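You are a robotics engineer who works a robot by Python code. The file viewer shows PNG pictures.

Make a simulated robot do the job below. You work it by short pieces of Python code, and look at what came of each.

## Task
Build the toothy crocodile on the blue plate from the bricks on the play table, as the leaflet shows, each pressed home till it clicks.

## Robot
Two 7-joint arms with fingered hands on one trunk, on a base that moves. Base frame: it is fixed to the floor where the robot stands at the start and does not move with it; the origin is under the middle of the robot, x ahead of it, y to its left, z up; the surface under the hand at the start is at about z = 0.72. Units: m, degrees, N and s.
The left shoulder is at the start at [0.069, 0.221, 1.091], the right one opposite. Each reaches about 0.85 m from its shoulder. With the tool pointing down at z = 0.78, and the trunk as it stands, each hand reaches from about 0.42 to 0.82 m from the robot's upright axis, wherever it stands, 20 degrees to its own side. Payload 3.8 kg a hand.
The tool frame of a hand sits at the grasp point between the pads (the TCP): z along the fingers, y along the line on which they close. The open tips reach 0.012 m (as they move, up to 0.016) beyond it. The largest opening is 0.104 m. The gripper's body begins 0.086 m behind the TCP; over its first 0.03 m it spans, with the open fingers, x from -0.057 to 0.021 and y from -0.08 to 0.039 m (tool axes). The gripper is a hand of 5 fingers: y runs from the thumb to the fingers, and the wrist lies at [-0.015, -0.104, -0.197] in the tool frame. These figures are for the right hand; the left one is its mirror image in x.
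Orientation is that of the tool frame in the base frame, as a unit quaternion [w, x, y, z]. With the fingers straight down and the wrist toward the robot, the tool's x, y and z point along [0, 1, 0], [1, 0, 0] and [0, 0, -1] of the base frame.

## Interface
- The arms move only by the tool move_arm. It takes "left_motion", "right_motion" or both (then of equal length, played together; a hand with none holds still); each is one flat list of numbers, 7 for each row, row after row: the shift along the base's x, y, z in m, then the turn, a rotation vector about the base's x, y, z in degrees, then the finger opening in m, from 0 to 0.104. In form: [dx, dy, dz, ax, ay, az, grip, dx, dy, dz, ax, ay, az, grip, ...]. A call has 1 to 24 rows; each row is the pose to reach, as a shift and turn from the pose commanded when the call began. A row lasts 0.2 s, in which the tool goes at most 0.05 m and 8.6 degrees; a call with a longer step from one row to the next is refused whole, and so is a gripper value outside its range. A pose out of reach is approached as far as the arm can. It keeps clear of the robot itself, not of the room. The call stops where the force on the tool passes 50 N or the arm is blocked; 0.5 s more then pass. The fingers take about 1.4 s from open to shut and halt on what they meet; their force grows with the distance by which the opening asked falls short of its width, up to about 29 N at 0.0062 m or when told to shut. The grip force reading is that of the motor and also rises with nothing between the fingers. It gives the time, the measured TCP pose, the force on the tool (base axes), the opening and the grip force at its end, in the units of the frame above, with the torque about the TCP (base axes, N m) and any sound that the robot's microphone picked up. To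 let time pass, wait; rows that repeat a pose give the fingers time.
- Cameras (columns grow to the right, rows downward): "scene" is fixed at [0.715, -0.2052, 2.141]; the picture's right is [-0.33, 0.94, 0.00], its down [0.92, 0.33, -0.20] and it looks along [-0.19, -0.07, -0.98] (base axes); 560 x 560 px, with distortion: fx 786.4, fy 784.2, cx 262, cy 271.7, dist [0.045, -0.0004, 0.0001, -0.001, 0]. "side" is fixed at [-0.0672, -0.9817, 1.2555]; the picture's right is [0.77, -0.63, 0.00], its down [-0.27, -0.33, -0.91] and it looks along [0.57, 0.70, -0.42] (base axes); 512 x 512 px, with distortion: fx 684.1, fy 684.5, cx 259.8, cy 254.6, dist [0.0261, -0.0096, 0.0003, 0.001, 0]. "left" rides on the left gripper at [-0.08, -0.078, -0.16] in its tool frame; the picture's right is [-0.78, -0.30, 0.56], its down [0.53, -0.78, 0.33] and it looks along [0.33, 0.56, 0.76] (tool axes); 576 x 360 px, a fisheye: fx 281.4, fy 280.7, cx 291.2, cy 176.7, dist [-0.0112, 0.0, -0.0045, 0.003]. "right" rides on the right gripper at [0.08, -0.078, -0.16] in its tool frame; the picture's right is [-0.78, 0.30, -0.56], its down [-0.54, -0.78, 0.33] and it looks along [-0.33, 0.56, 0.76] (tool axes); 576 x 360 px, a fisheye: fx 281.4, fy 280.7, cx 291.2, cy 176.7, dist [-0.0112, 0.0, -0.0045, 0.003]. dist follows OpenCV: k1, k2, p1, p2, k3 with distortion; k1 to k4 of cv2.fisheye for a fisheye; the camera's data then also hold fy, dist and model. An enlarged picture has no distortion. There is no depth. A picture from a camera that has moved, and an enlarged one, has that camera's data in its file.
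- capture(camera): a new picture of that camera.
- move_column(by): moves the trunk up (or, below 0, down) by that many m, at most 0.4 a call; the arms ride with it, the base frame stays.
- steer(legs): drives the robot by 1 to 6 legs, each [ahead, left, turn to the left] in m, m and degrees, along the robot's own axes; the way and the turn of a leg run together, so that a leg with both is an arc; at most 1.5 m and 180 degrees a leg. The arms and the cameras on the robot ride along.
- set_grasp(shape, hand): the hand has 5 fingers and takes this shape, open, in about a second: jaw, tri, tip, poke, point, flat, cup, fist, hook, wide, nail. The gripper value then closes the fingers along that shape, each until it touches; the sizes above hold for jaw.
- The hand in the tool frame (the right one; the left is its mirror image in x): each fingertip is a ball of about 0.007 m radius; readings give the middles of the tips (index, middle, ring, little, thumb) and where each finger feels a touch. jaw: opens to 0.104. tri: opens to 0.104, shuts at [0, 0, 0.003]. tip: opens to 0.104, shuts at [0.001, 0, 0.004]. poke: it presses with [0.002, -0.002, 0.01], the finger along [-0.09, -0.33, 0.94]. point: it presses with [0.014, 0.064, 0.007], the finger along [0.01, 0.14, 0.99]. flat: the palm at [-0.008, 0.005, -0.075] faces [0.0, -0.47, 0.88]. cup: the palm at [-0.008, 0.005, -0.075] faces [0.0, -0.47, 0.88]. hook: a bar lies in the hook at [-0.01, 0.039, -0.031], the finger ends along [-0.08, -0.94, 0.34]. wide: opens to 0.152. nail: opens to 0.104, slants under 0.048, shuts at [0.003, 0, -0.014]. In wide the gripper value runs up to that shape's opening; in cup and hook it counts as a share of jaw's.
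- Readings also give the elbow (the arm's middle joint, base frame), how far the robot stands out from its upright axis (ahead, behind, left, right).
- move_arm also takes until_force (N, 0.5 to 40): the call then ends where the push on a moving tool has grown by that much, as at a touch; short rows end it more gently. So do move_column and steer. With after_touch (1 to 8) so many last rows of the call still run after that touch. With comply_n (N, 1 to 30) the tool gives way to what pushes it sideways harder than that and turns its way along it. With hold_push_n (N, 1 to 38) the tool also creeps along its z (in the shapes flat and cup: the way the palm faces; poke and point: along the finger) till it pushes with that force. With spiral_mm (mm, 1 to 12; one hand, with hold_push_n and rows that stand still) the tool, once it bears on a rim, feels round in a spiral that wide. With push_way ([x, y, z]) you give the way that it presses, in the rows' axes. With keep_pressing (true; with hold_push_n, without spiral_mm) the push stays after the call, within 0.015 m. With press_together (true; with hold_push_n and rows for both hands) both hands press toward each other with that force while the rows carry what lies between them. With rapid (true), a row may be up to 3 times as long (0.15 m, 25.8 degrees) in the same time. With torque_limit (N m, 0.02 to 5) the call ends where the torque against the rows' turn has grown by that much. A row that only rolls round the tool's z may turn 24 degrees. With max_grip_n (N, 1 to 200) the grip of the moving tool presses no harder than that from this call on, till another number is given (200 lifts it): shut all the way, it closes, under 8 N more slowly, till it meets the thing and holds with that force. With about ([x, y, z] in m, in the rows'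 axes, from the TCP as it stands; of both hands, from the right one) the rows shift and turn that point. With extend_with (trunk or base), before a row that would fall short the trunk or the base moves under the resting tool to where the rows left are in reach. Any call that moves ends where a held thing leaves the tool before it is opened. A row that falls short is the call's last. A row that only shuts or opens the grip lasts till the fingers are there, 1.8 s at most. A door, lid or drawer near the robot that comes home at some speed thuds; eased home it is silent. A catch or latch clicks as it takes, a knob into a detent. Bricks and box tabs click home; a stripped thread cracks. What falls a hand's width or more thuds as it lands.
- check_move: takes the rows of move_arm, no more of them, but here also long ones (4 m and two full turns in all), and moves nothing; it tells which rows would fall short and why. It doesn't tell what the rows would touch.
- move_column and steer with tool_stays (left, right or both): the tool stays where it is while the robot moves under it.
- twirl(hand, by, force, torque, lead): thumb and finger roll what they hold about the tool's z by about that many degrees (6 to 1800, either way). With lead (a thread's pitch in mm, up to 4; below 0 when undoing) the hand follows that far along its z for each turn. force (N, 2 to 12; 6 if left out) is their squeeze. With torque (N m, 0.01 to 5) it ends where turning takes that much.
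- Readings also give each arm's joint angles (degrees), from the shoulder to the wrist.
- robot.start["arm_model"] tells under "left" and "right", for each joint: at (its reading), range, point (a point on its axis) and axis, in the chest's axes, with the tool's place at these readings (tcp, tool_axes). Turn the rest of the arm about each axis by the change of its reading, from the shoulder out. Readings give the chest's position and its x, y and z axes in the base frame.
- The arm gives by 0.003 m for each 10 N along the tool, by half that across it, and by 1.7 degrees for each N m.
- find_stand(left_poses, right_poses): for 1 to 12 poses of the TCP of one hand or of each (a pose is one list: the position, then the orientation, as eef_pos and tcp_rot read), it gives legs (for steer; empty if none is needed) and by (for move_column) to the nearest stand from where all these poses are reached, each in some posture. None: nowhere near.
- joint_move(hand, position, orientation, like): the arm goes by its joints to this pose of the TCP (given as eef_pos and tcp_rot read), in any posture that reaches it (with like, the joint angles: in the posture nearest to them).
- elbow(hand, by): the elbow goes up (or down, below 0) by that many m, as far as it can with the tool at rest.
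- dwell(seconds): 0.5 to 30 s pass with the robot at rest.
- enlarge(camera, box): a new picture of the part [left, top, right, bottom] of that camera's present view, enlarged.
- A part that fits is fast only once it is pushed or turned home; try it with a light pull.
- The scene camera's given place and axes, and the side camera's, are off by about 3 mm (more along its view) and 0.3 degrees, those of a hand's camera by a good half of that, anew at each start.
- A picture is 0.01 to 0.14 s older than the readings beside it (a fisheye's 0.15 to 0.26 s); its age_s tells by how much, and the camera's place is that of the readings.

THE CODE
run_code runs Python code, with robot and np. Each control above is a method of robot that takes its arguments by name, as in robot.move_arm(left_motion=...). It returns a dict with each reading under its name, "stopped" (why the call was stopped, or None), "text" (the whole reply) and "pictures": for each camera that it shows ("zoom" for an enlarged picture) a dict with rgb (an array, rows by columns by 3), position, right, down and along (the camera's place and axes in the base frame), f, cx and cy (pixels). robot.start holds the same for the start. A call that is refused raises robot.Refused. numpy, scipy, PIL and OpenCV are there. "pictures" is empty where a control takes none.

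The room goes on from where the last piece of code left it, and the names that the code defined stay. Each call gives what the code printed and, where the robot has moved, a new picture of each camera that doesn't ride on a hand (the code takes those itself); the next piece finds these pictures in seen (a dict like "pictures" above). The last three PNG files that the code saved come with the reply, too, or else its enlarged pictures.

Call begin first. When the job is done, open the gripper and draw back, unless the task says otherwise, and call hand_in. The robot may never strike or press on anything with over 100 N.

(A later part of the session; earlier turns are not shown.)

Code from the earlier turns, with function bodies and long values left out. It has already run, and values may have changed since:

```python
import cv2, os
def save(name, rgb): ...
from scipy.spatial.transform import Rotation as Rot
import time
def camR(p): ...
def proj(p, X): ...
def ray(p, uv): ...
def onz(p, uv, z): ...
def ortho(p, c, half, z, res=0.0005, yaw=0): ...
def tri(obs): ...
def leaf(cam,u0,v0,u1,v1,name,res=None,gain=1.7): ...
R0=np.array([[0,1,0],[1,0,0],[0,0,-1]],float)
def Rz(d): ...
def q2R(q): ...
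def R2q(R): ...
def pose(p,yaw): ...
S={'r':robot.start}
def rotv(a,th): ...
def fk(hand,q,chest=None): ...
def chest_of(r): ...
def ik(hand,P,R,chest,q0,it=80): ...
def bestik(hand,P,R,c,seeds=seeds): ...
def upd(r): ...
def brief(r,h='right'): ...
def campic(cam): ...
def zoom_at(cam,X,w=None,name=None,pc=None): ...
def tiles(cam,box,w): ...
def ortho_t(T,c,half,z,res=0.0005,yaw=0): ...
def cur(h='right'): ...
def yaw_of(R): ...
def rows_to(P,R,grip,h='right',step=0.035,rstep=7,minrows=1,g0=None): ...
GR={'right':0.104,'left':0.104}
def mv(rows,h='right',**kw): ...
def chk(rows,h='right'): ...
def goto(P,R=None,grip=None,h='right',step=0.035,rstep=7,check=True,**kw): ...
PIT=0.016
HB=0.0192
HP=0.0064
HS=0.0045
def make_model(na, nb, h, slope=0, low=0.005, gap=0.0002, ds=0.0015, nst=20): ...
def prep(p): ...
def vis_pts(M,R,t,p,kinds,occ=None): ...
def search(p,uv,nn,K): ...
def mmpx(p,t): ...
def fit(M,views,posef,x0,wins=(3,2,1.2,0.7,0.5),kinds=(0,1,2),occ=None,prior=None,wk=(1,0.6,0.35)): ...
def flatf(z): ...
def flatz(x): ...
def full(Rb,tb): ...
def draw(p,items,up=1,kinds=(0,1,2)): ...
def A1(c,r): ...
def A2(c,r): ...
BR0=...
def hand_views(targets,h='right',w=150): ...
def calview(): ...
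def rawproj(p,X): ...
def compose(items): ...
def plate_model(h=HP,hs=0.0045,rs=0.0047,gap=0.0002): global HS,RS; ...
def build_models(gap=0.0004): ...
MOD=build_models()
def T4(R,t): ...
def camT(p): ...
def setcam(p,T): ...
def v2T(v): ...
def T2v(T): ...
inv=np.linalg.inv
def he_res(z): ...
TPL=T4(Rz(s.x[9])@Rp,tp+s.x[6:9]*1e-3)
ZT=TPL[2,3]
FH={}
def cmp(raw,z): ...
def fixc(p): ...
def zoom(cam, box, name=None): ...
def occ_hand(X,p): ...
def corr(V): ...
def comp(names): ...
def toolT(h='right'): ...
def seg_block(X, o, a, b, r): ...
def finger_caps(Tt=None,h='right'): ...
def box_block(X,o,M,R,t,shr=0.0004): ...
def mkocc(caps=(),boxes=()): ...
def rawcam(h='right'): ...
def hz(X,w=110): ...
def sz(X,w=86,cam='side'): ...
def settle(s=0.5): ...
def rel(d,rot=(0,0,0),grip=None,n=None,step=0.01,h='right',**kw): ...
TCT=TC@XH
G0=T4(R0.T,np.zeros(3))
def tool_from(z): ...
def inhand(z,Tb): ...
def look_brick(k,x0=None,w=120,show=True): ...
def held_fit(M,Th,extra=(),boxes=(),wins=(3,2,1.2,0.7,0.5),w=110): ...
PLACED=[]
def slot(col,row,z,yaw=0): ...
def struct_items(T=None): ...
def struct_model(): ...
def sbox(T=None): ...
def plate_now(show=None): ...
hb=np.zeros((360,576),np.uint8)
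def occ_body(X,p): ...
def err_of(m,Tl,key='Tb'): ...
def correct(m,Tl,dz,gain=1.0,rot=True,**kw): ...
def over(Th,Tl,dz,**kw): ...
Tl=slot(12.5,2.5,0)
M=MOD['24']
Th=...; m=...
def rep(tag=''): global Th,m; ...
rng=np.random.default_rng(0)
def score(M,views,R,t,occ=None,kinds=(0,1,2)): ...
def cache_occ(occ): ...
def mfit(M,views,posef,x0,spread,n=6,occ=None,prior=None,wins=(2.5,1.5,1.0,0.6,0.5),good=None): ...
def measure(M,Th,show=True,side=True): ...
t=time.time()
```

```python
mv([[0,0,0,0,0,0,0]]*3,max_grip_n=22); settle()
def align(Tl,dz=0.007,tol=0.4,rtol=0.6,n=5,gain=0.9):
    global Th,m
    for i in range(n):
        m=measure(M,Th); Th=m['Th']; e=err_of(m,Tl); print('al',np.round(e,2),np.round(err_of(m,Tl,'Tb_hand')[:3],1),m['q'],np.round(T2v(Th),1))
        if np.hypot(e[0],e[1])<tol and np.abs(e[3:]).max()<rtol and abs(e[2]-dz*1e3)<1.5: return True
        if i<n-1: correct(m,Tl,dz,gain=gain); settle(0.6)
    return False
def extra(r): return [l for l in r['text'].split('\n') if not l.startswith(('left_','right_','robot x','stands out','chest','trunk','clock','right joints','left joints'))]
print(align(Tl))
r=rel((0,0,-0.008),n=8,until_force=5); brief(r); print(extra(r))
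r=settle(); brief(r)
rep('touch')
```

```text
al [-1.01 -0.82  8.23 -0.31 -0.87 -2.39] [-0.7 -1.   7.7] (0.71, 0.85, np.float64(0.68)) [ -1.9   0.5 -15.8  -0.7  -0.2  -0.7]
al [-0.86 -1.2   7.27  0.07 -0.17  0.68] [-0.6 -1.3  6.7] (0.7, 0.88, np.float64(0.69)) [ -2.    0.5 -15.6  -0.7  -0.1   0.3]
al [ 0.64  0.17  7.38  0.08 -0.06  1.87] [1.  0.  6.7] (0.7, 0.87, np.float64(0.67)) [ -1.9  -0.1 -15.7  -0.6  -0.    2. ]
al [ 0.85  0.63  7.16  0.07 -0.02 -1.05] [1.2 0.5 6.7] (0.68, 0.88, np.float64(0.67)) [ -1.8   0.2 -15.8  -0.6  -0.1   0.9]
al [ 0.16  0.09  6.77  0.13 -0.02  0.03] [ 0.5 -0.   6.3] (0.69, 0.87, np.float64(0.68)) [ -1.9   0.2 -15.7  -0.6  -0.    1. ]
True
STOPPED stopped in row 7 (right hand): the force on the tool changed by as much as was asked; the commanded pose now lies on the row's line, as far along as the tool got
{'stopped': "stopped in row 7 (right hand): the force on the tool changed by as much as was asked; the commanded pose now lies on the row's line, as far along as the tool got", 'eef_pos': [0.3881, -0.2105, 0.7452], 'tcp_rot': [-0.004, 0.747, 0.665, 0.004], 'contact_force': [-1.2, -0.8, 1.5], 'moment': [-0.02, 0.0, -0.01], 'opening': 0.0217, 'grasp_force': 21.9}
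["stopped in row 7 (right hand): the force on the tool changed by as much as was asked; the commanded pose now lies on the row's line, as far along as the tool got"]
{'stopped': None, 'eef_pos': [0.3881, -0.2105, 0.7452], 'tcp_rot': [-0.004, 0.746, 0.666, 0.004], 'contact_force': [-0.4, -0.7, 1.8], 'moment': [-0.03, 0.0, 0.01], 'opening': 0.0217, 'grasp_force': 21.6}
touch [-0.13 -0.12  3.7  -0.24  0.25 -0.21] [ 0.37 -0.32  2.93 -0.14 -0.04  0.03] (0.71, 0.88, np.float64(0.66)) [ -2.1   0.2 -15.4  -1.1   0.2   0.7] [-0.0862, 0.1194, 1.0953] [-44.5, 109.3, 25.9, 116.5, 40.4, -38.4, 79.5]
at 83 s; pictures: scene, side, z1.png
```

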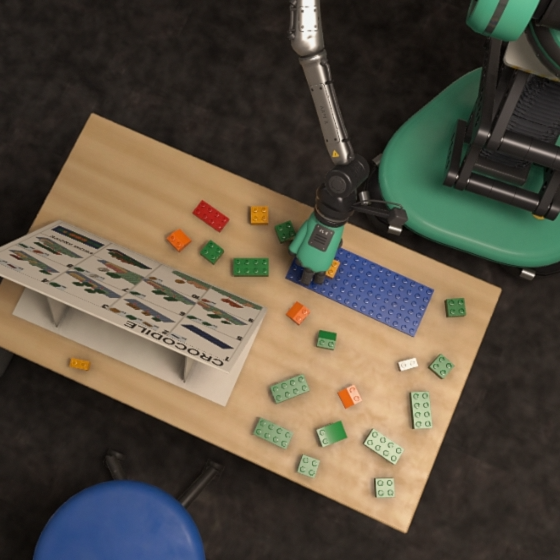

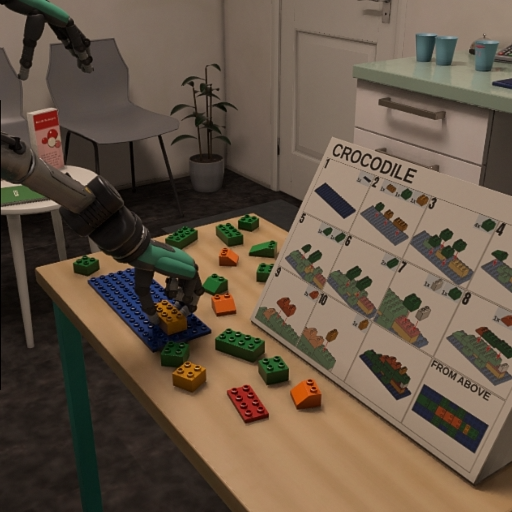

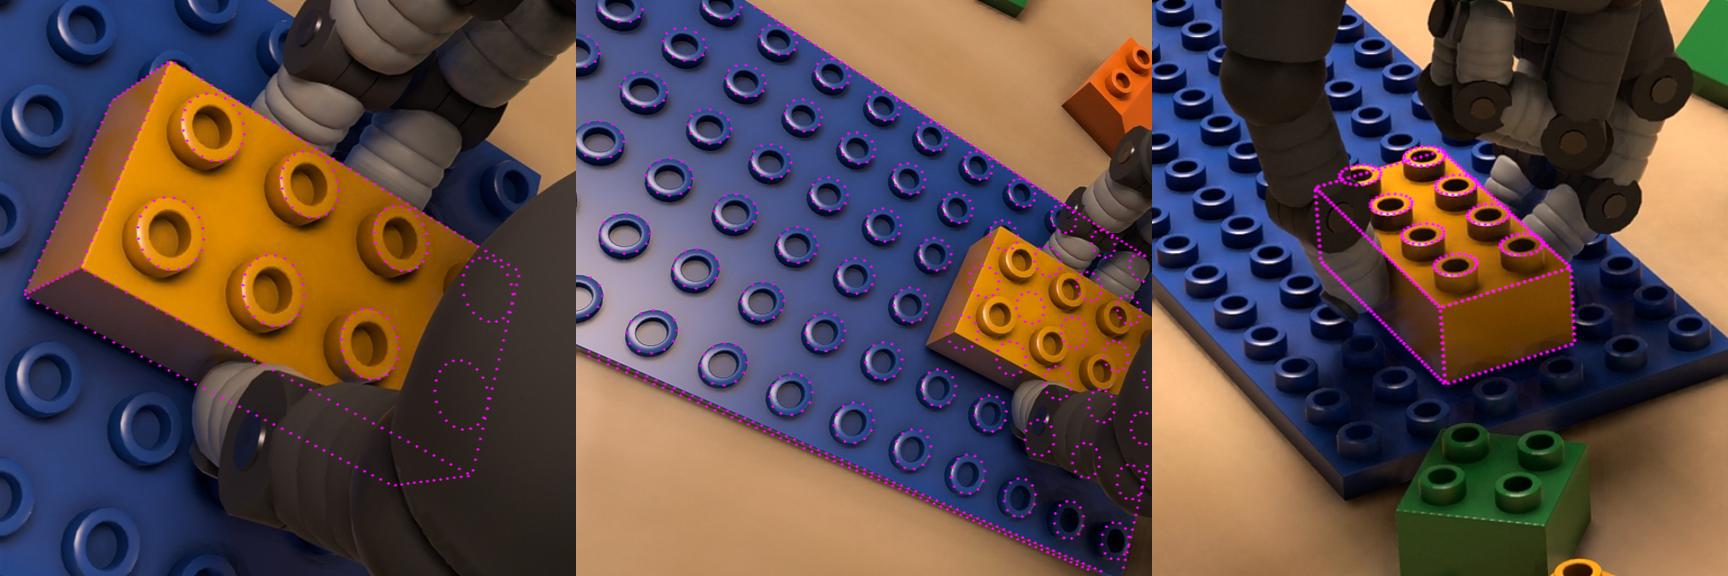

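```python
r=mv([[0,0,0,0,0,0,0]]*8,hold_push_n=15,max_grip_n=200); brief(r); print(extra(r), r['right_fingertips'], r.get('right_touch'))
rep('pushed')
```

```text
{'stopped': None, 'eef_pos': [0.3893, -0.2103, 0.7436], 'tcp_rot': [-0.003, 0.747, 0.665, 0.005], 'contact_force': [-3.6, -3.5, 15.4], 'moment': [0.03, 0.11, -0.11], 'opening': 0.021, 'grasp_force': 29.3}
[] [[0.0087, 0.0173, 0.0037], [-0.0083, 0.0175, 0.0036], [-0.0245, -0.0037, -0.0658], [-0.0373, -0.0054, -0.0715], [-0.0009, -0.0222, 0.0025]] [[0.0093, 0.0128, 0.0049], [-0.0094, 0.0129, 0.0022], None, None, [-0.0009, -0.0191, 0.0029]]
pushed [-0.05 -0.13  3.25 -0.56  0.01 -0.17] [ 0.41 -0.33  2.55 -0.5  -0.23  0.1 ] (0.71, 0.88, np.float64(0.67)) [ -2.4   0.2 -14.5  -1.2   0.2   0.9] [-0.0887, 0.12, 1.0954] [-45.5, 109.9, 26.3, 115.9, 39.5, -38.1, 80.6]
at 85 s; pictures: scene, side, z1.png
```

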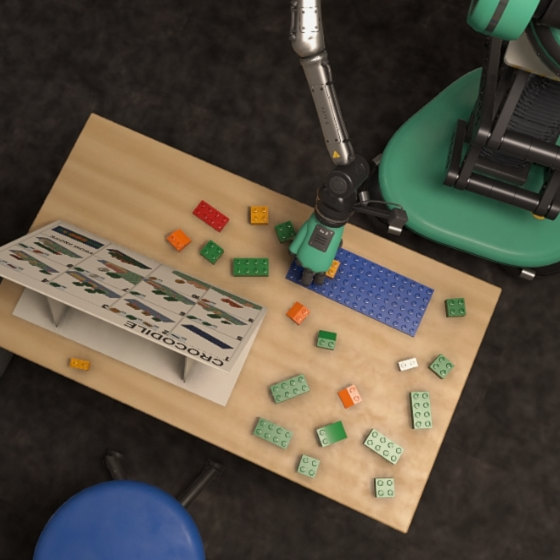

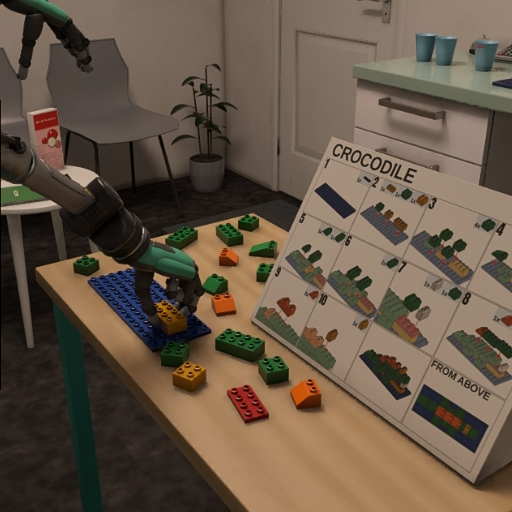

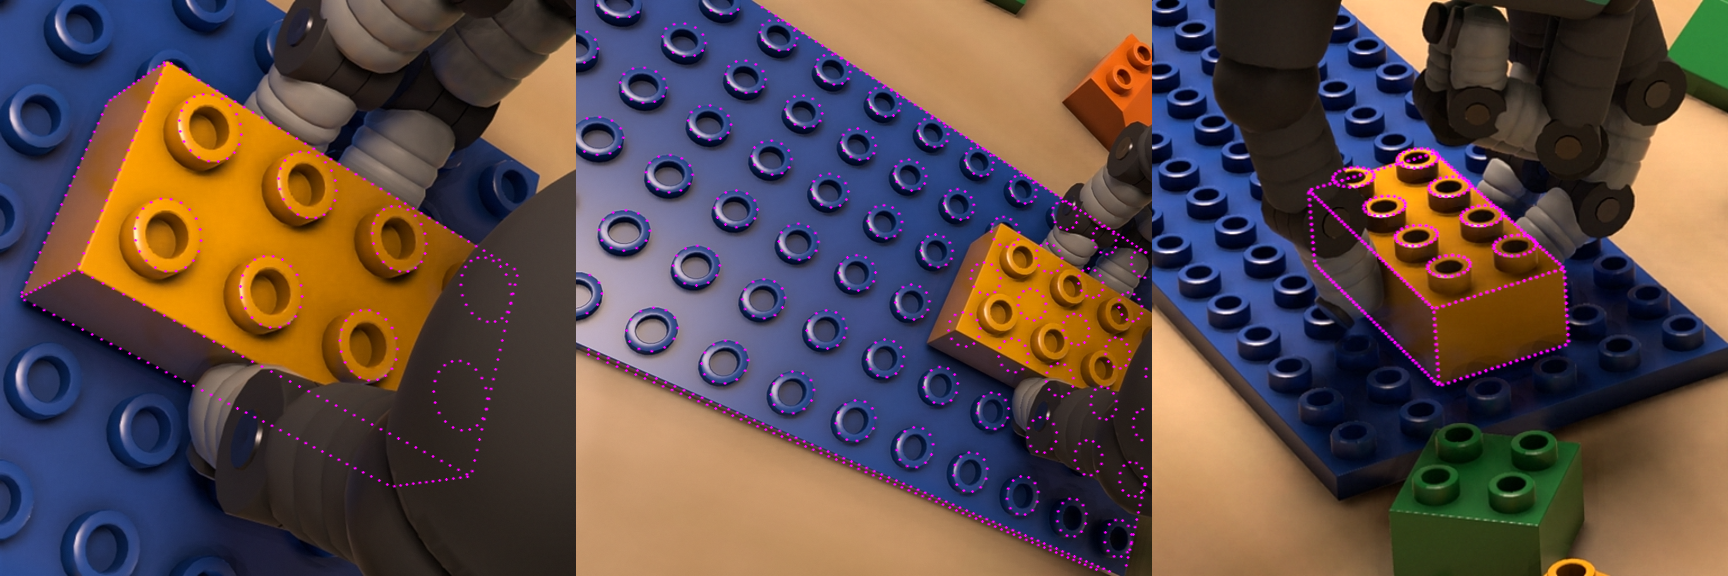

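```python
r=mv([[-0.0005,-0.0005,0,0,0,0,0]]*8,hold_push_n=25); brief(r); print(extra(r), r['right_fingertips'], r.get('right_touch'))
rep('pushed')
```

```text
{'stopped': None, 'eef_pos': [0.3887, -0.2102, 0.7426], 'tcp_rot': [-0.003, 0.747, 0.665, 0.005], 'contact_force': [-2.3, -4.7, 24.5], 'moment': [0.01, 0.28, -0.12], 'opening': 0.0209, 'grasp_force': 29.3}
[] [[0.0102, 0.0167, 0.0039], [-0.0078, 0.0163, 0.0032], [-0.0245, -0.0037, -0.0658], [-0.0373, -0.0054, -0.0715], [-0.0009, -0.0222, 0.0025]] [[0.0104, 0.0133, 0.0038], [-0.008, 0.0125, 0.0029], None, None, [0.0001, -0.0198, 0.005]]
pushed [-0.08 -0.16  2.26 -2.59 -0.36 -0.05] [ 0.44 -0.39  1.35 -2.44 -0.65  0.13] (0.71, 0.88, np.float64(0.67)) [ -2.6  -0.1 -13.9  -3.3  -0.2   1.1] [-0.0881, 0.1195, 1.0961] [-46.0, 110.1, 26.5, 115.7, 39.2, -37.8, 81.1]
at 87 s; pictures: scene, side, z1.png
```

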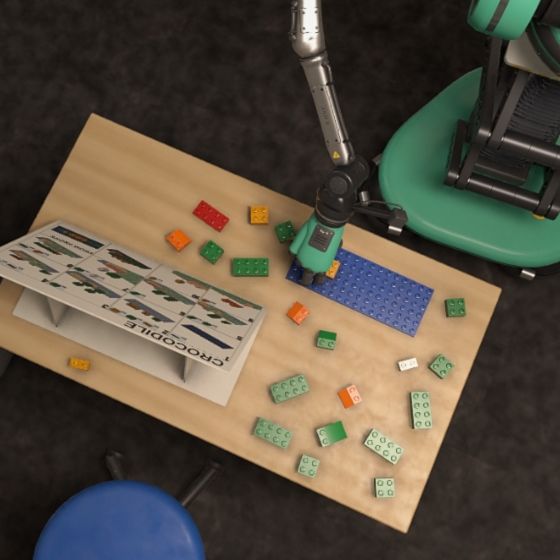

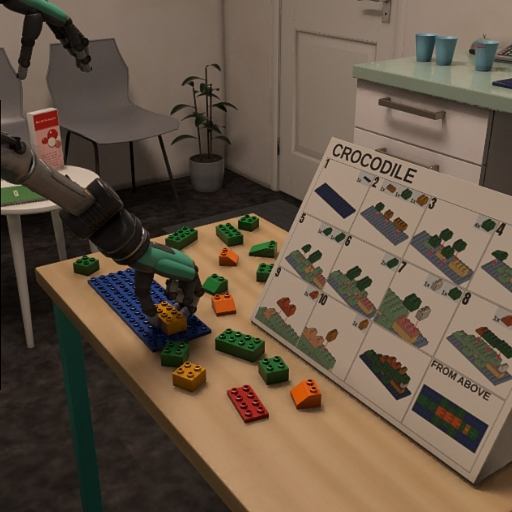

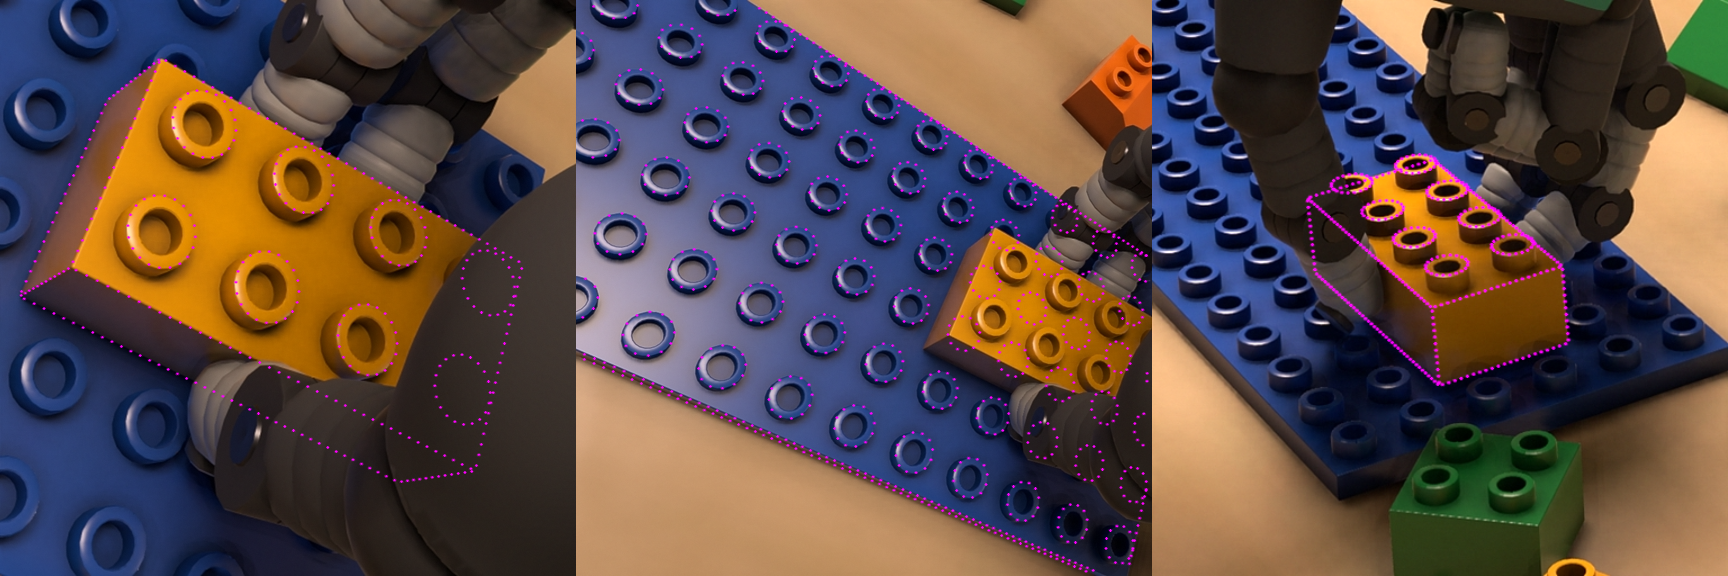

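```python
r=mv([[-0.0005,-0.001,0,0,0,0,0]]*8,hold_push_n=34); brief(r); print(extra(r), r['right_fingertips'], r.get('right_touch'))
rep('pushed')
```

```text
{'stopped': None, 'eef_pos': [0.389, -0.2101, 0.7424], 'tcp_rot': [-0.003, 0.746, 0.666, 0.007], 'contact_force': [-4.0, -4.9, 33.1], 'moment': [0.07, 0.43, -0.09], 'opening': 0.0211, 'grasp_force': 28.9}
[] [[0.0102, 0.0167, 0.0039], [-0.0078, 0.0163, 0.0032], [-0.0245, -0.0037, -0.0658], [-0.0373, -0.0054, -0.0715], [-0.0009, -0.0222, 0.0025]] [[0.0094, 0.0132, 0.0053], [-0.0084, 0.0134, 0.0031], None, None, [0.0002, -0.0206, 0.0049]]
pushed [-0.05 -0.16  2.29 -2.68 -0.34  0.05] [ 0.44 -0.41  1.27 -2.53 -0.6   0.15] (0.71, 0.89, np.float64(0.68)) [ -2.8  -0.2 -13.7  -3.5  -0.1   1.2] [-0.0886, 0.1199, 1.0961] [-46.0, 110.3, 26.4, 115.4, 39.5, -37.4, 80.9]
at 89 s; pictures: scene, side, z1.png
```

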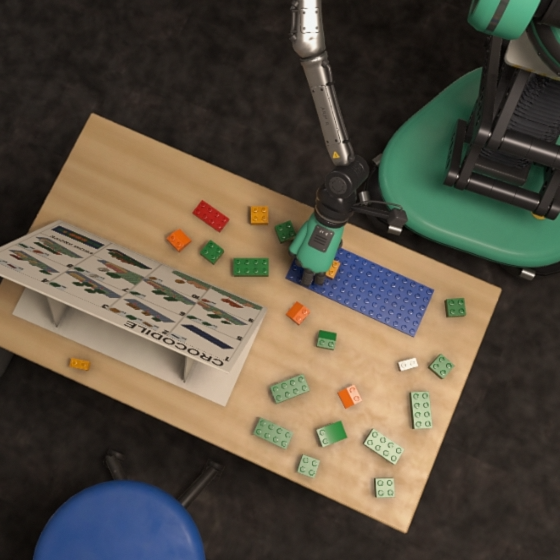

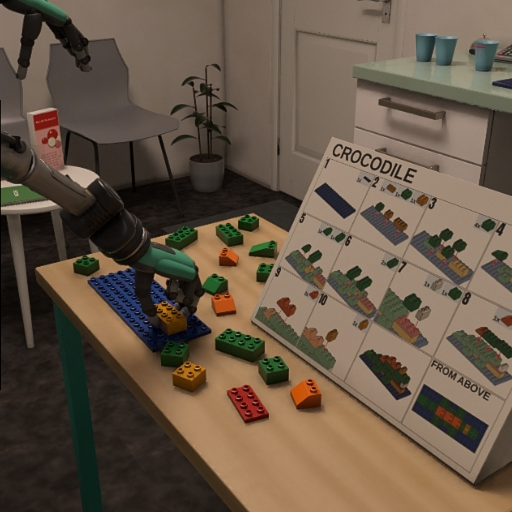

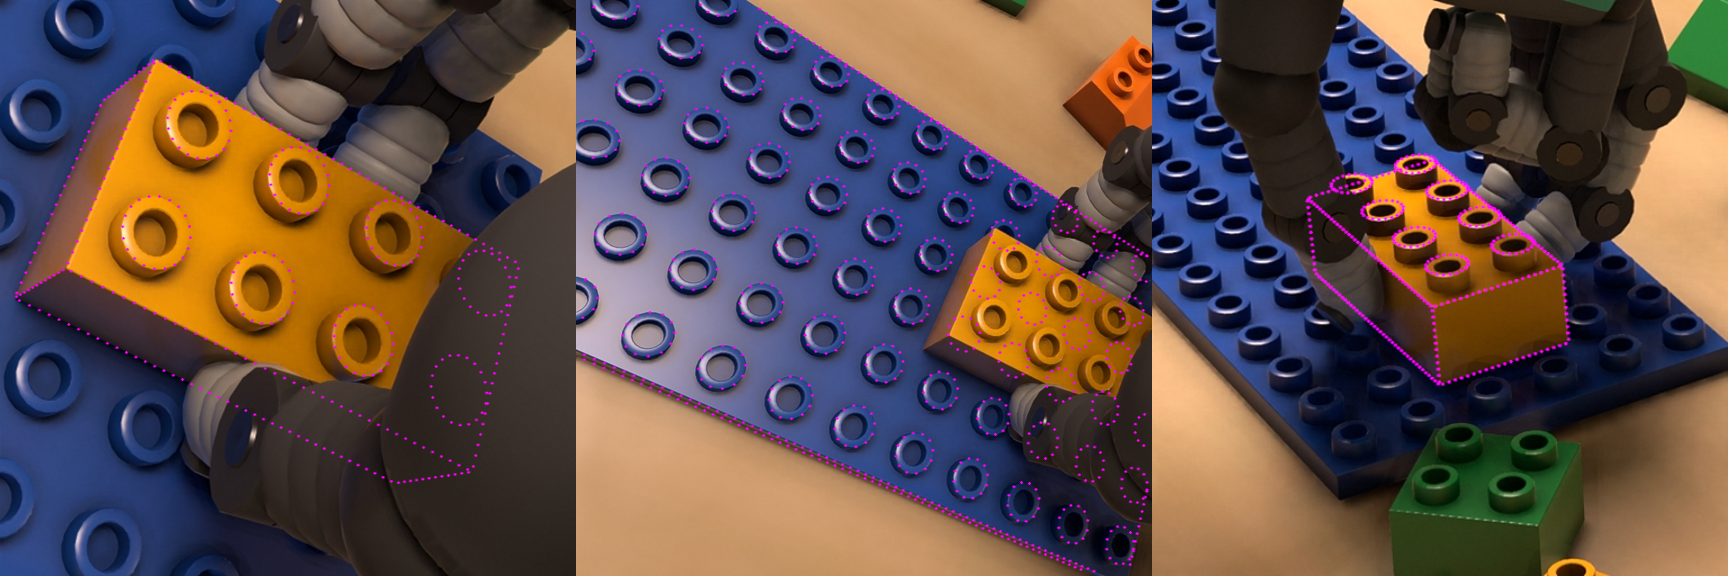

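```python
r=rel((0,0,0.008),n=4); brief(r)
r=mv([[0,0,0,0,0,0,0.045]]); brief(r)
r=rel((0,0,0.04),step=0.008); brief(r)
r=upd(robot.set_grasp(shape='poke',hand='right')); brief(r); print(r['right_fingertips'])
def placed_fit(M,Tl,show='z2.png',hand=True):
    Tb=TPL@Tl; c=Tb[:3,3]+[0,0,0.01]; V=[sz(c),sz(c,94,'scene')]
    occ=mkocc(finger_caps(),sbox()); f=full(Tb[:3,:3],Tb[:3,3])
    x,info=mfit(M,V,f,np.zeros(6),np.array([.3,.3,1.2,1,1,.3]),n=4,occ=occ,prior=[.3,.3,3,3,3,.5])
    T=T4(*f(x))
    if show: save(show,np.hstack([cv2.resize(np.clip(draw(v,[(M,T[:3,:3],T[:3,3])])*1.3,0,255).astype(np.uint8),(576,576)) for v in V]))
    return T2v(inv(Tb)@T),info
v,info=placed_fit(M,Tl); print(np.round(v,2),info); print(plate_now())
save('z1.png',hz(cur()[0],180)['rgb'])
```

```text
{'stopped': None, 'eef_pos': [0.3889, -0.2104, 0.7425], 'tcp_rot': [-0.004, 0.746, 0.666, 0.006], 'contact_force': [-2.2, -1.2, 17.4], 'moment': [0.04, 0.15, -0.11], 'opening': 0.0203, 'grasp_force': 29.2}
{'stopped': None, 'eef_pos': [0.391, -0.2112, 0.7435], 'tcp_rot': [-0.006, 0.746, 0.666, 0.004], 'contact_force': [0.0, 0.0, -0.1], 'moment': [0.01, 0.04, 0.05], 'opening': 0.0455, 'grasp_force': 0.0}
{'stopped': None, 'eef_pos': [0.3878, -0.2125, 0.7747], 'tcp_rot': [-0.005, 0.747, 0.665, 0.004], 'contact_force': [-0.3, 0.6, 0.2], 'moment': [0.01, 0.01, -0.02], 'opening': 0.0457, 'grasp_force': 0.0}
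{'stopped': None, 'eef_pos': [0.3849, -0.2105, 0.7748], 'tcp_rot': [-0.005, 0.747, 0.665, 0.004], 'contact_force': [0.5, -0.3, 0.3], 'moment': [-0.03, 0.03, -0.01], 'opening': 0.0001, 'grasp_force': 0.1}
[[0.0016, 0.0017, 0.0037], [-0.0089, -0.0039, -0.0424], [-0.0256, -0.0064, -0.0506], [-0.0379, -0.0085, -0.0555], [0.0129, -0.0004, -0.0356]]
[ 0.76  0.07  1.95 -2.44 -0.4   1.  ] {'n': 522, 'inl': 0.84, 'med': 0.083, 'score': 0.59}
(array([ 393.46876962, -130.06958661,   -4.6613559 ]), array([-0.62,  0.19,  0.99]), {'n': 3510, 'inl': 0.82, 'med': 0.093})
at 95 s; pictures: scene, side, z2.png, z1.png
```

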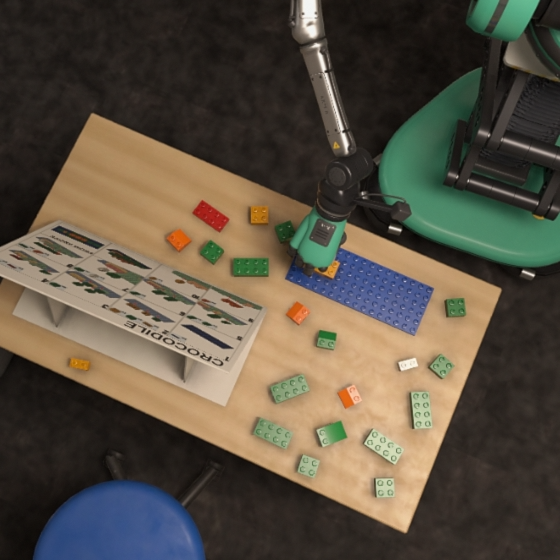

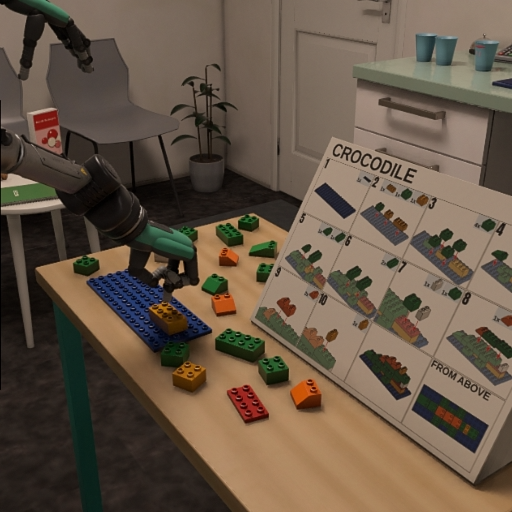

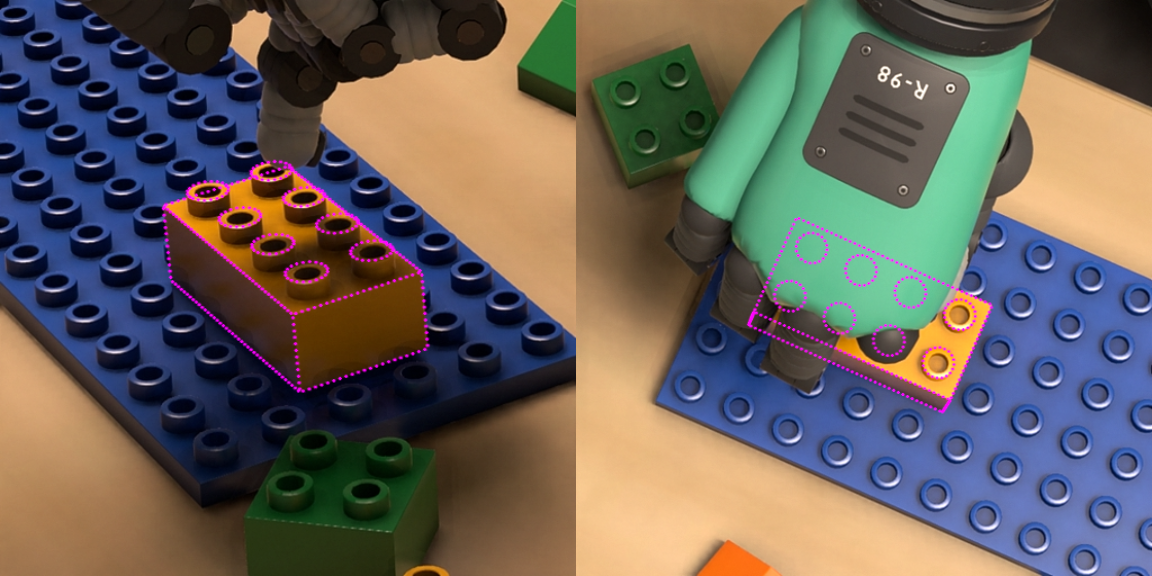

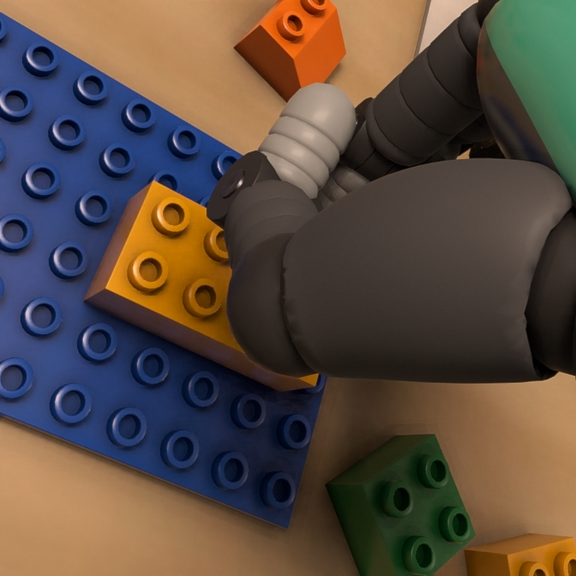

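```python
def upd_plate(verbose=True):
    global TPL
    x,d,info=plate_now(); TPL=T4(*flatf(ZT)(x))
    if verbose: print('plate',np.round(x,2),d,info)
upd_plate()
def pyaw(): return np.degrees(np.arctan2(TPL[1,0],TPL[0,0]))
def goto_fine(P,yaw,**kw):
    goto(P,yaw,**kw); settle()
def poke_over(Xw,yaw,h=0.012):
    R=Rz(yaw)@R0; tip=np.array(S['r']['right_fingertips'][0])
    goto(np.array(Xw)+[0,0,0.007+h]-R@tip,R,grip=0.0,step=0.015)
def fz(r): return r['right_contact_force']
Xw=(TPL@Tl@np.array([0,-0.016,HB+0.003,1]))[:3]
poke_over(Xw,pyaw()); r=settle(); brief(r)
r=rel((0,0,-0.02),n=10,until_force=4); brief(r); print(extra(r))
a=sz(cur()[0])['rgb']
r=mv([[0,0,0,0,0,0,0]]*8,hold_push_n=20,push_way=[0,0,-1]); brief(r); print(extra(r), r['right_fingertips'][0], r.get('right_touch'))
v,info=placed_fit(M,Tl); print(np.round(v,2),info)
save('z1.png',np.clip(a*1.5,0,255))
```

```text
plate [ 393.47 -130.07   -4.66] [-0.62  0.19  0.99] {'n': 3501, 'inl': 0.82, 'med': 0.093}
{'stopped': None, 'eef_pos': [0.3871, -0.2278, 0.7701], 'tcp_rot': [-0.001, 0.736, 0.677, 0.003], 'contact_force': [0.5, 0.2, 0.6], 'moment': [0.0, -0.02, -0.01], 'opening': 0.0001, 'grasp_force': 0.0}
STOPPED stopped in row 8 (right hand): the force on the tool changed by as much as was asked; the commanded pose now lies on the row's line, as far along as the tool got
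{'stopped': "stopped in row 8 (right hand): the force on the tool changed by as much as was asked; the commanded pose now lies on the row's line, as far along as the tool got", 'eef_pos': [0.3869, -0.2281, 0.7594], 'tcp_rot': [-0.001, 0.736, 0.677, 0.003], 'contact_force': [-0.9, 0.4, 1.5], 'moment': [0.0, 0.0, -0.01], 'opening': 0.0001, 'grasp_force': 0.1}
["stopped in row 8 (right hand): the force on the tool changed by as much as was asked; the commanded pose now lies on the row's line, as far along as the tool got"]
{'stopped': None, 'eef_pos': [0.3902, -0.2281, 0.7561], 'tcp_rot': [0.002, 0.736, 0.677, 0.003], 'contact_force': [-2.8, -6.7, 20.4], 'moment': [0.08, -0.03, -0.03], 'opening': 0.0001, 'grasp_force': 0.0}
[] [0.0031, -0.0024, 0.0025] [[0.0052, 0.0026, 0.0091], None, None, None, None]
[ 0.68  0.5   0.77 -0.17  2.43  0.1 ] {'n': 505, 'inl': 0.88, 'med': 0.068, 'score': 0.62}
at 101 s; pictures: scene, side, z2.png, z1.png
```

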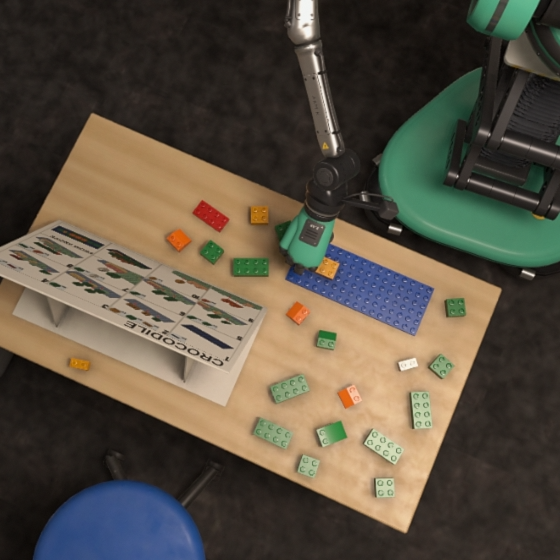

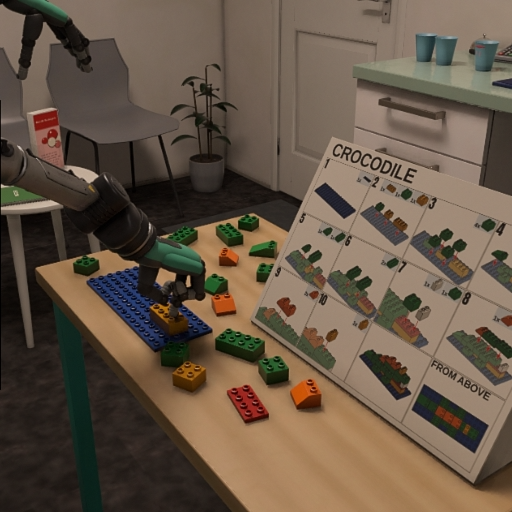

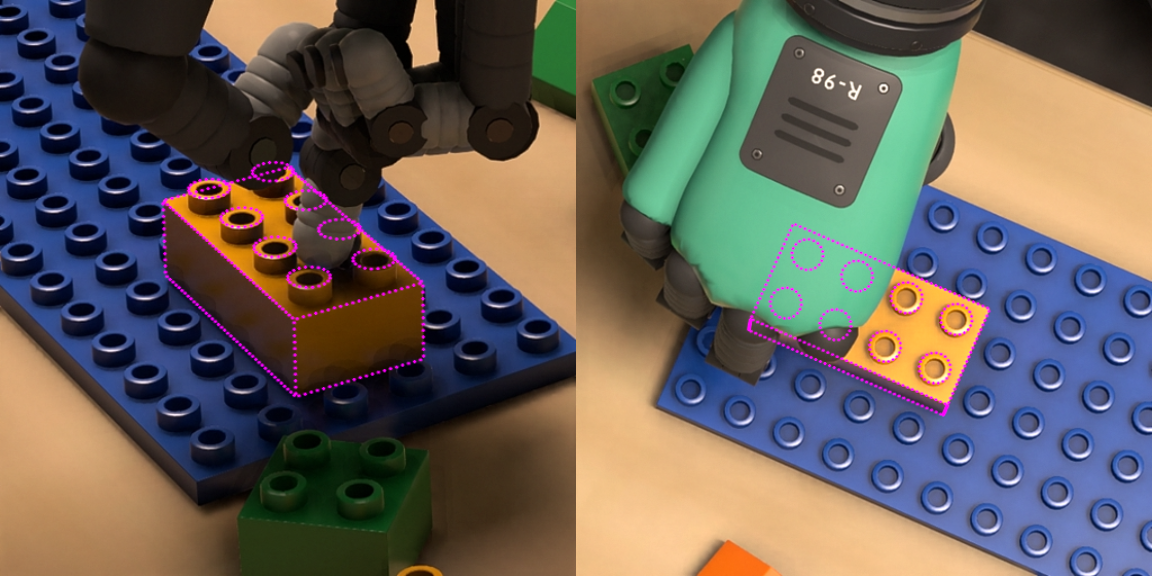

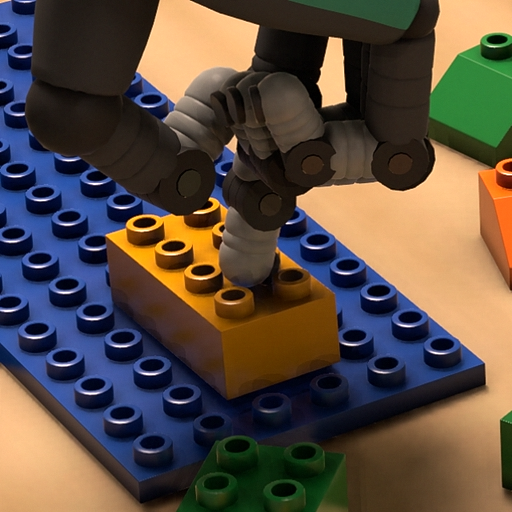

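```python
def unload(up=0.0):
    for i in range(8):
        f=S['r']['right_contact_force'][2]
        if f<2.0: break
        rel((0,0,min(0.008,max(0.001,f*0.00042))),n=3); settle()
    if up: rel((0,0,up),step=0.008)
unload(0.012); brief(S['r'])
upd_plate()
Xw=(TPL@Tl@np.array([-0.003,0,HB+0.003,1]))[:3]
poke_over(Xw,pyaw()); r=settle(); brief(r)
r=rel((0,0,-0.02),n=10,until_force=4); brief(r); print(extra(r))
for F in (20,30):
    r=mv([[0,0,0,0,0,0,0]]*8,hold_push_n=F,push_way=[0,0,-1]); brief(r); print(extra(r), r['right_fingertips'][0], r.get('right_touch'))
    v,info=placed_fit(M,Tl); print(np.round(v,2),info)
    if 'click' in r['text']: break
```

```text
{'stopped': None, 'eef_pos': [0.3873, -0.2289, 0.7701], 'tcp_rot': [-0.002, 0.736, 0.677, 0.0], 'contact_force': [-0.1, 0.5, -0.3], 'moment': [0.0, 0.02, -0.03], 'opening': 0.0001, 'grasp_force': 0.0}
plate [ 395.38 -128.89   -4.39] [1.91 1.18 0.27] {'n': 3422, 'inl': 0.83, 'med': 0.091}
{'stopped': None, 'eef_pos': [0.3836, -0.2104, 0.7701], 'tcp_rot': [0.001, 0.733, 0.68, -0.003], 'contact_force': [-1.1, 0.3, -0.7], 'moment': [-0.01, -0.02, -0.01], 'opening': 0.0001, 'grasp_force': 0.1}
STOPPED stopped in row 9 (right hand): the force on the tool changed by as much as was asked; the commanded pose now lies on the row's line, as far along as the tool got
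{'stopped': "stopped in row 9 (right hand): the force on the tool changed by as much as was asked; the commanded pose now lies on the row's line, as far along as the tool got", 'eef_pos': [0.3858, -0.2115, 0.7585], 'tcp_rot': [0.001, 0.733, 0.68, -0.003], 'contact_force': [1.3, -0.3, 1.8], 'moment': [0.03, 0.02, -0.01], 'opening': 0.0001, 'grasp_force': 0.1}
["stopped in row 9 (right hand): the force on the tool changed by as much as was asked; the commanded pose now lies on the row's line, as far along as the tool got"]
{'stopped': None, 'eef_pos': [0.3868, -0.2102, 0.7557], 'tcp_rot': [0.005, 0.734, 0.68, 0.001], 'contact_force': [0.0, -5.2, 21.9], 'moment': [0.13, -0.03, 0.0], 'opening': 0.0001, 'grasp_force': 0.0}
['heard: click'] [0.003, -0.0012, 0.0022] [[0.005, -0.0002, 0.0089], None, None, None, None]
[-0.04  0.15  0.21 -0.52  0.1   0.01] {'n': 465, 'inl': 0.86, 'med': 0.082, 'score': 0.56}
at 112 s; pictures: scene, side, z2.png
```

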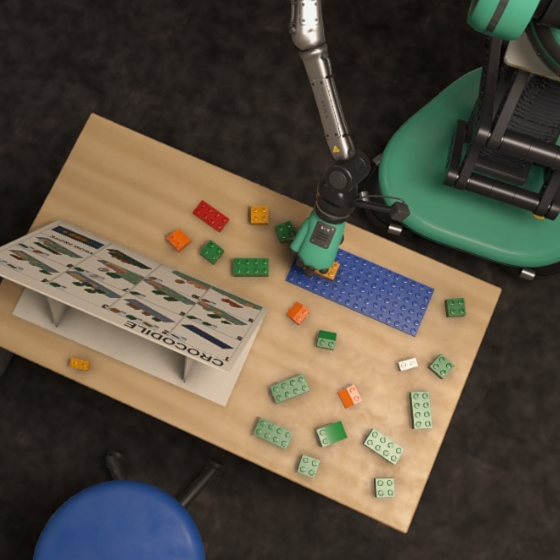

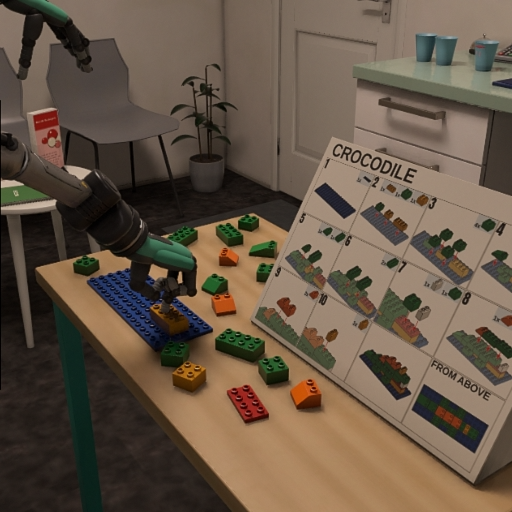

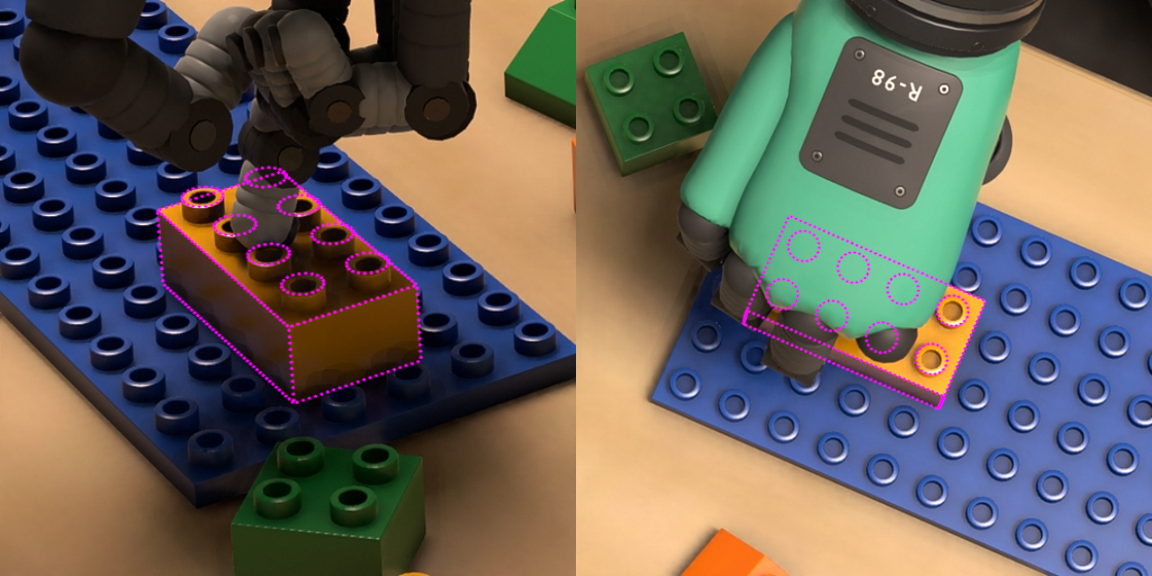

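```python
LOG=[]
def heard(r):
    h=r.get('heard')
    if h: LOG.append((r['clock'],h)); print('HEARD',h)
    return bool(h) and 'click' in str(h)
_upd=upd
def upd(r):
    S['r']=r
    if r.get('heard'): S['click']=S.get('click',0)+('click' in str(r['heard'])); heard(r)
    return r
def rel(d,rot=(0,0,0),grip=None,n=None,step=0.01,h='right',**kw):
    d=np.array(d,float); rot=np.array(rot,float); grip=GR[h] if grip is None else grip
    n=n or int(max(1,np.ceil(np.linalg.norm(d)/step),np.ceil(np.linalg.norm(rot)/6)))
    r=mv([list(d*(i+1)/n)+list(rot*(i+1)/n)+[grip] for i in range(n)],h,**kw)
    if r['stopped'] and 'as much as was asked' not in r['stopped']: print('STOPPED',r['stopped'])
    return r
def unload(up=0.0,klat=0.00025):
    settle()
    for i in range(8):
        f=np.array(S['r']['right_contact_force'])
        if f[2]<1.5 and np.hypot(f[0],f[1])<2.5: break
        dz=min(0.008,max(0.0,(f[2]-0.3)*0.00042)); lat=f[:2]*klat*(np.hypot(f[0],f[1])>1.2)
        rel((lat[0],lat[1],dz),n=3); settle()
    if up: rel((0,0,up),step=0.008)
def shape(s,g=None):
    if S['r']['right_shape']!=s:
        upd(robot.set_grasp(shape=s,hand='right')); GR['right']=0.0 if s=='poke' else 0.104
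    if g is not None: mv([[0,0,0,0,0,0,g]])
ZS=0.83
def up_to(z=None):
    P,R=cur(); z=ZS if z is None else z
    if P[2]<z-0.003: rel((0,0,z-P[2]),step=0.02)
def near_yaw(y,sym,pref): return y+sym*np.round((pref-y)/sym)
def pick(k,dyaw=0,gz=0.0188,off=(0,0),op=0.05,sh='tri',F=22,lift=True,hov=0.045,w=120):
    # the hand's yaw = the brick's yaw + dyaw; off: grip point in the brick's frame
    global M,Th
    M=MOD[BR0[k][0]]; b=FH[k]; up_to(); shape(sh,op)
    Tg=T4(Rz(dyaw),np.array([off[0],off[1],gz]))
    def hand_at(x,z,dz):
        T=T4(Rz(x[2]),np.array([x[0]*1e-3,x[1]*1e-3,z+dz]))@Tg; return T[:3,3],T[:3,:3]@R0
    P,R=hand_at(b,ZT,0); goto((P[0],P[1],max(cur()[0][2],ZS)),R)
    goto(*hand_at(b,ZT,hov),step=0.02); settle()
    for dz in (0.022,0,0):
        x,info,v=look_brick(k,w=w); Tt=toolT()@G0
        Dl=v2T(v)@T4(np.eye(3),[0,0,dz])@Tg
        e=T2v(Dl); print('pick',np.round(e,1),info['inl'])
        if info['inl']<0.6: raise RuntimeError('poor fit')
        if dz==0 and np.linalg.norm(e[:3])<0.7 and abs(e[5])<1: break
        d=Tt[:3,:3]@Dl[:3,3]; rv=Tt[:3,:3]@e[3:]
        r=rel(d,rv,step=0.008,**({'until_force':6} if d[2]<-0.003 else {}))
        if r['stopped']: raise RuntimeError('touched on the way down '+str(r['right_contact_force']))
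        settle()
    x,info,v=look_brick(k,w=w)
    mv([[0,0,0,0,0,0,0.0]],max_grip_n=F); r=settle(); print('grip',r['right_opening'],r['right_grasp_force'],r['right_contact_force'])
    Th=v2T(v)
    if lift:
        rel((0,0,0.03),step=0.008); settle()
        Th,info,z,Tb=held_fit2(M,Th); print('held',np.round(T2v(Th),1),info); save('z1.png',draw(z,[(M,Tb[:3,:3],Tb[:3,3])]))
        up_to()
def held_fit2(M,Th,w=110):
    z=hz((toolT()@G0@Th)[:3,3]+[0,0,0.012],w); Tt=tool_from(z); Tb=Tt@G0@Th; f=full(Tb[:3,:3],Tb[:3,3])
    oc=mkocc(finger_caps(Tt))
    x,info=mfit(M,[z],f,np.zeros(6),np.array([1,1,1,1.5,1.5,2]),n=6,occ=lambda X,p:oc(X,p)|occ_body(X,p),prior=[2,2,2,3,3,3])
    Tb=T4(*f(x)); return inhand(z,Tb),info,z,Tb
unload(0.02); brief(S['r']); up_to(); upd_plate()
v,info=placed_fit(M,Tl); print(np.round(v,2),info)
PLACED.append(('y24','24',Tl))
pick('g22d')
```

```text
{'stopped': None, 'eef_pos': [0.3822, -0.2113, 0.7763], 'tcp_rot': [0.003, 0.732, 0.681, 0.0], 'contact_force': [-0.2, -0.3, 0.5], 'moment': [0.01, 0.0, 0.01], 'opening': 0.0001, 'grasp_force': 0.0}
plate [ 394.49 -129.61   -4.6 ] [-0.89 -0.73 -0.21] {'n': 3892, 'inl': 0.84, 'med': 0.088}
[ 0.01 -0.05  0.24 -0.34 -0.   -0.03] {'n': 657, 'inl': 0.88, 'med': 0.105, 'score': 0.7}
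pick [ -3.   -1.2 -26.4  -0.2  -0.1  -0.3] 0.97
pick [  0.   -0.1 -22.6  -0.1   0.4   0.2] 0.97
pick [ 0.4 -0.1  0.3 -0.2 -0.1 -0.3] 0.97
grip 0.0258 22.0 [-0.6, 0.2, -0.1]
held [  0.9  -0.6 -18.7   0.3   0.4  -0.1] {'n': 165, 'inl': 0.89, 'med': 0.064, 'score': 0.63}
at 134 s; pictures: scene, side, z2.png, z1.png
```

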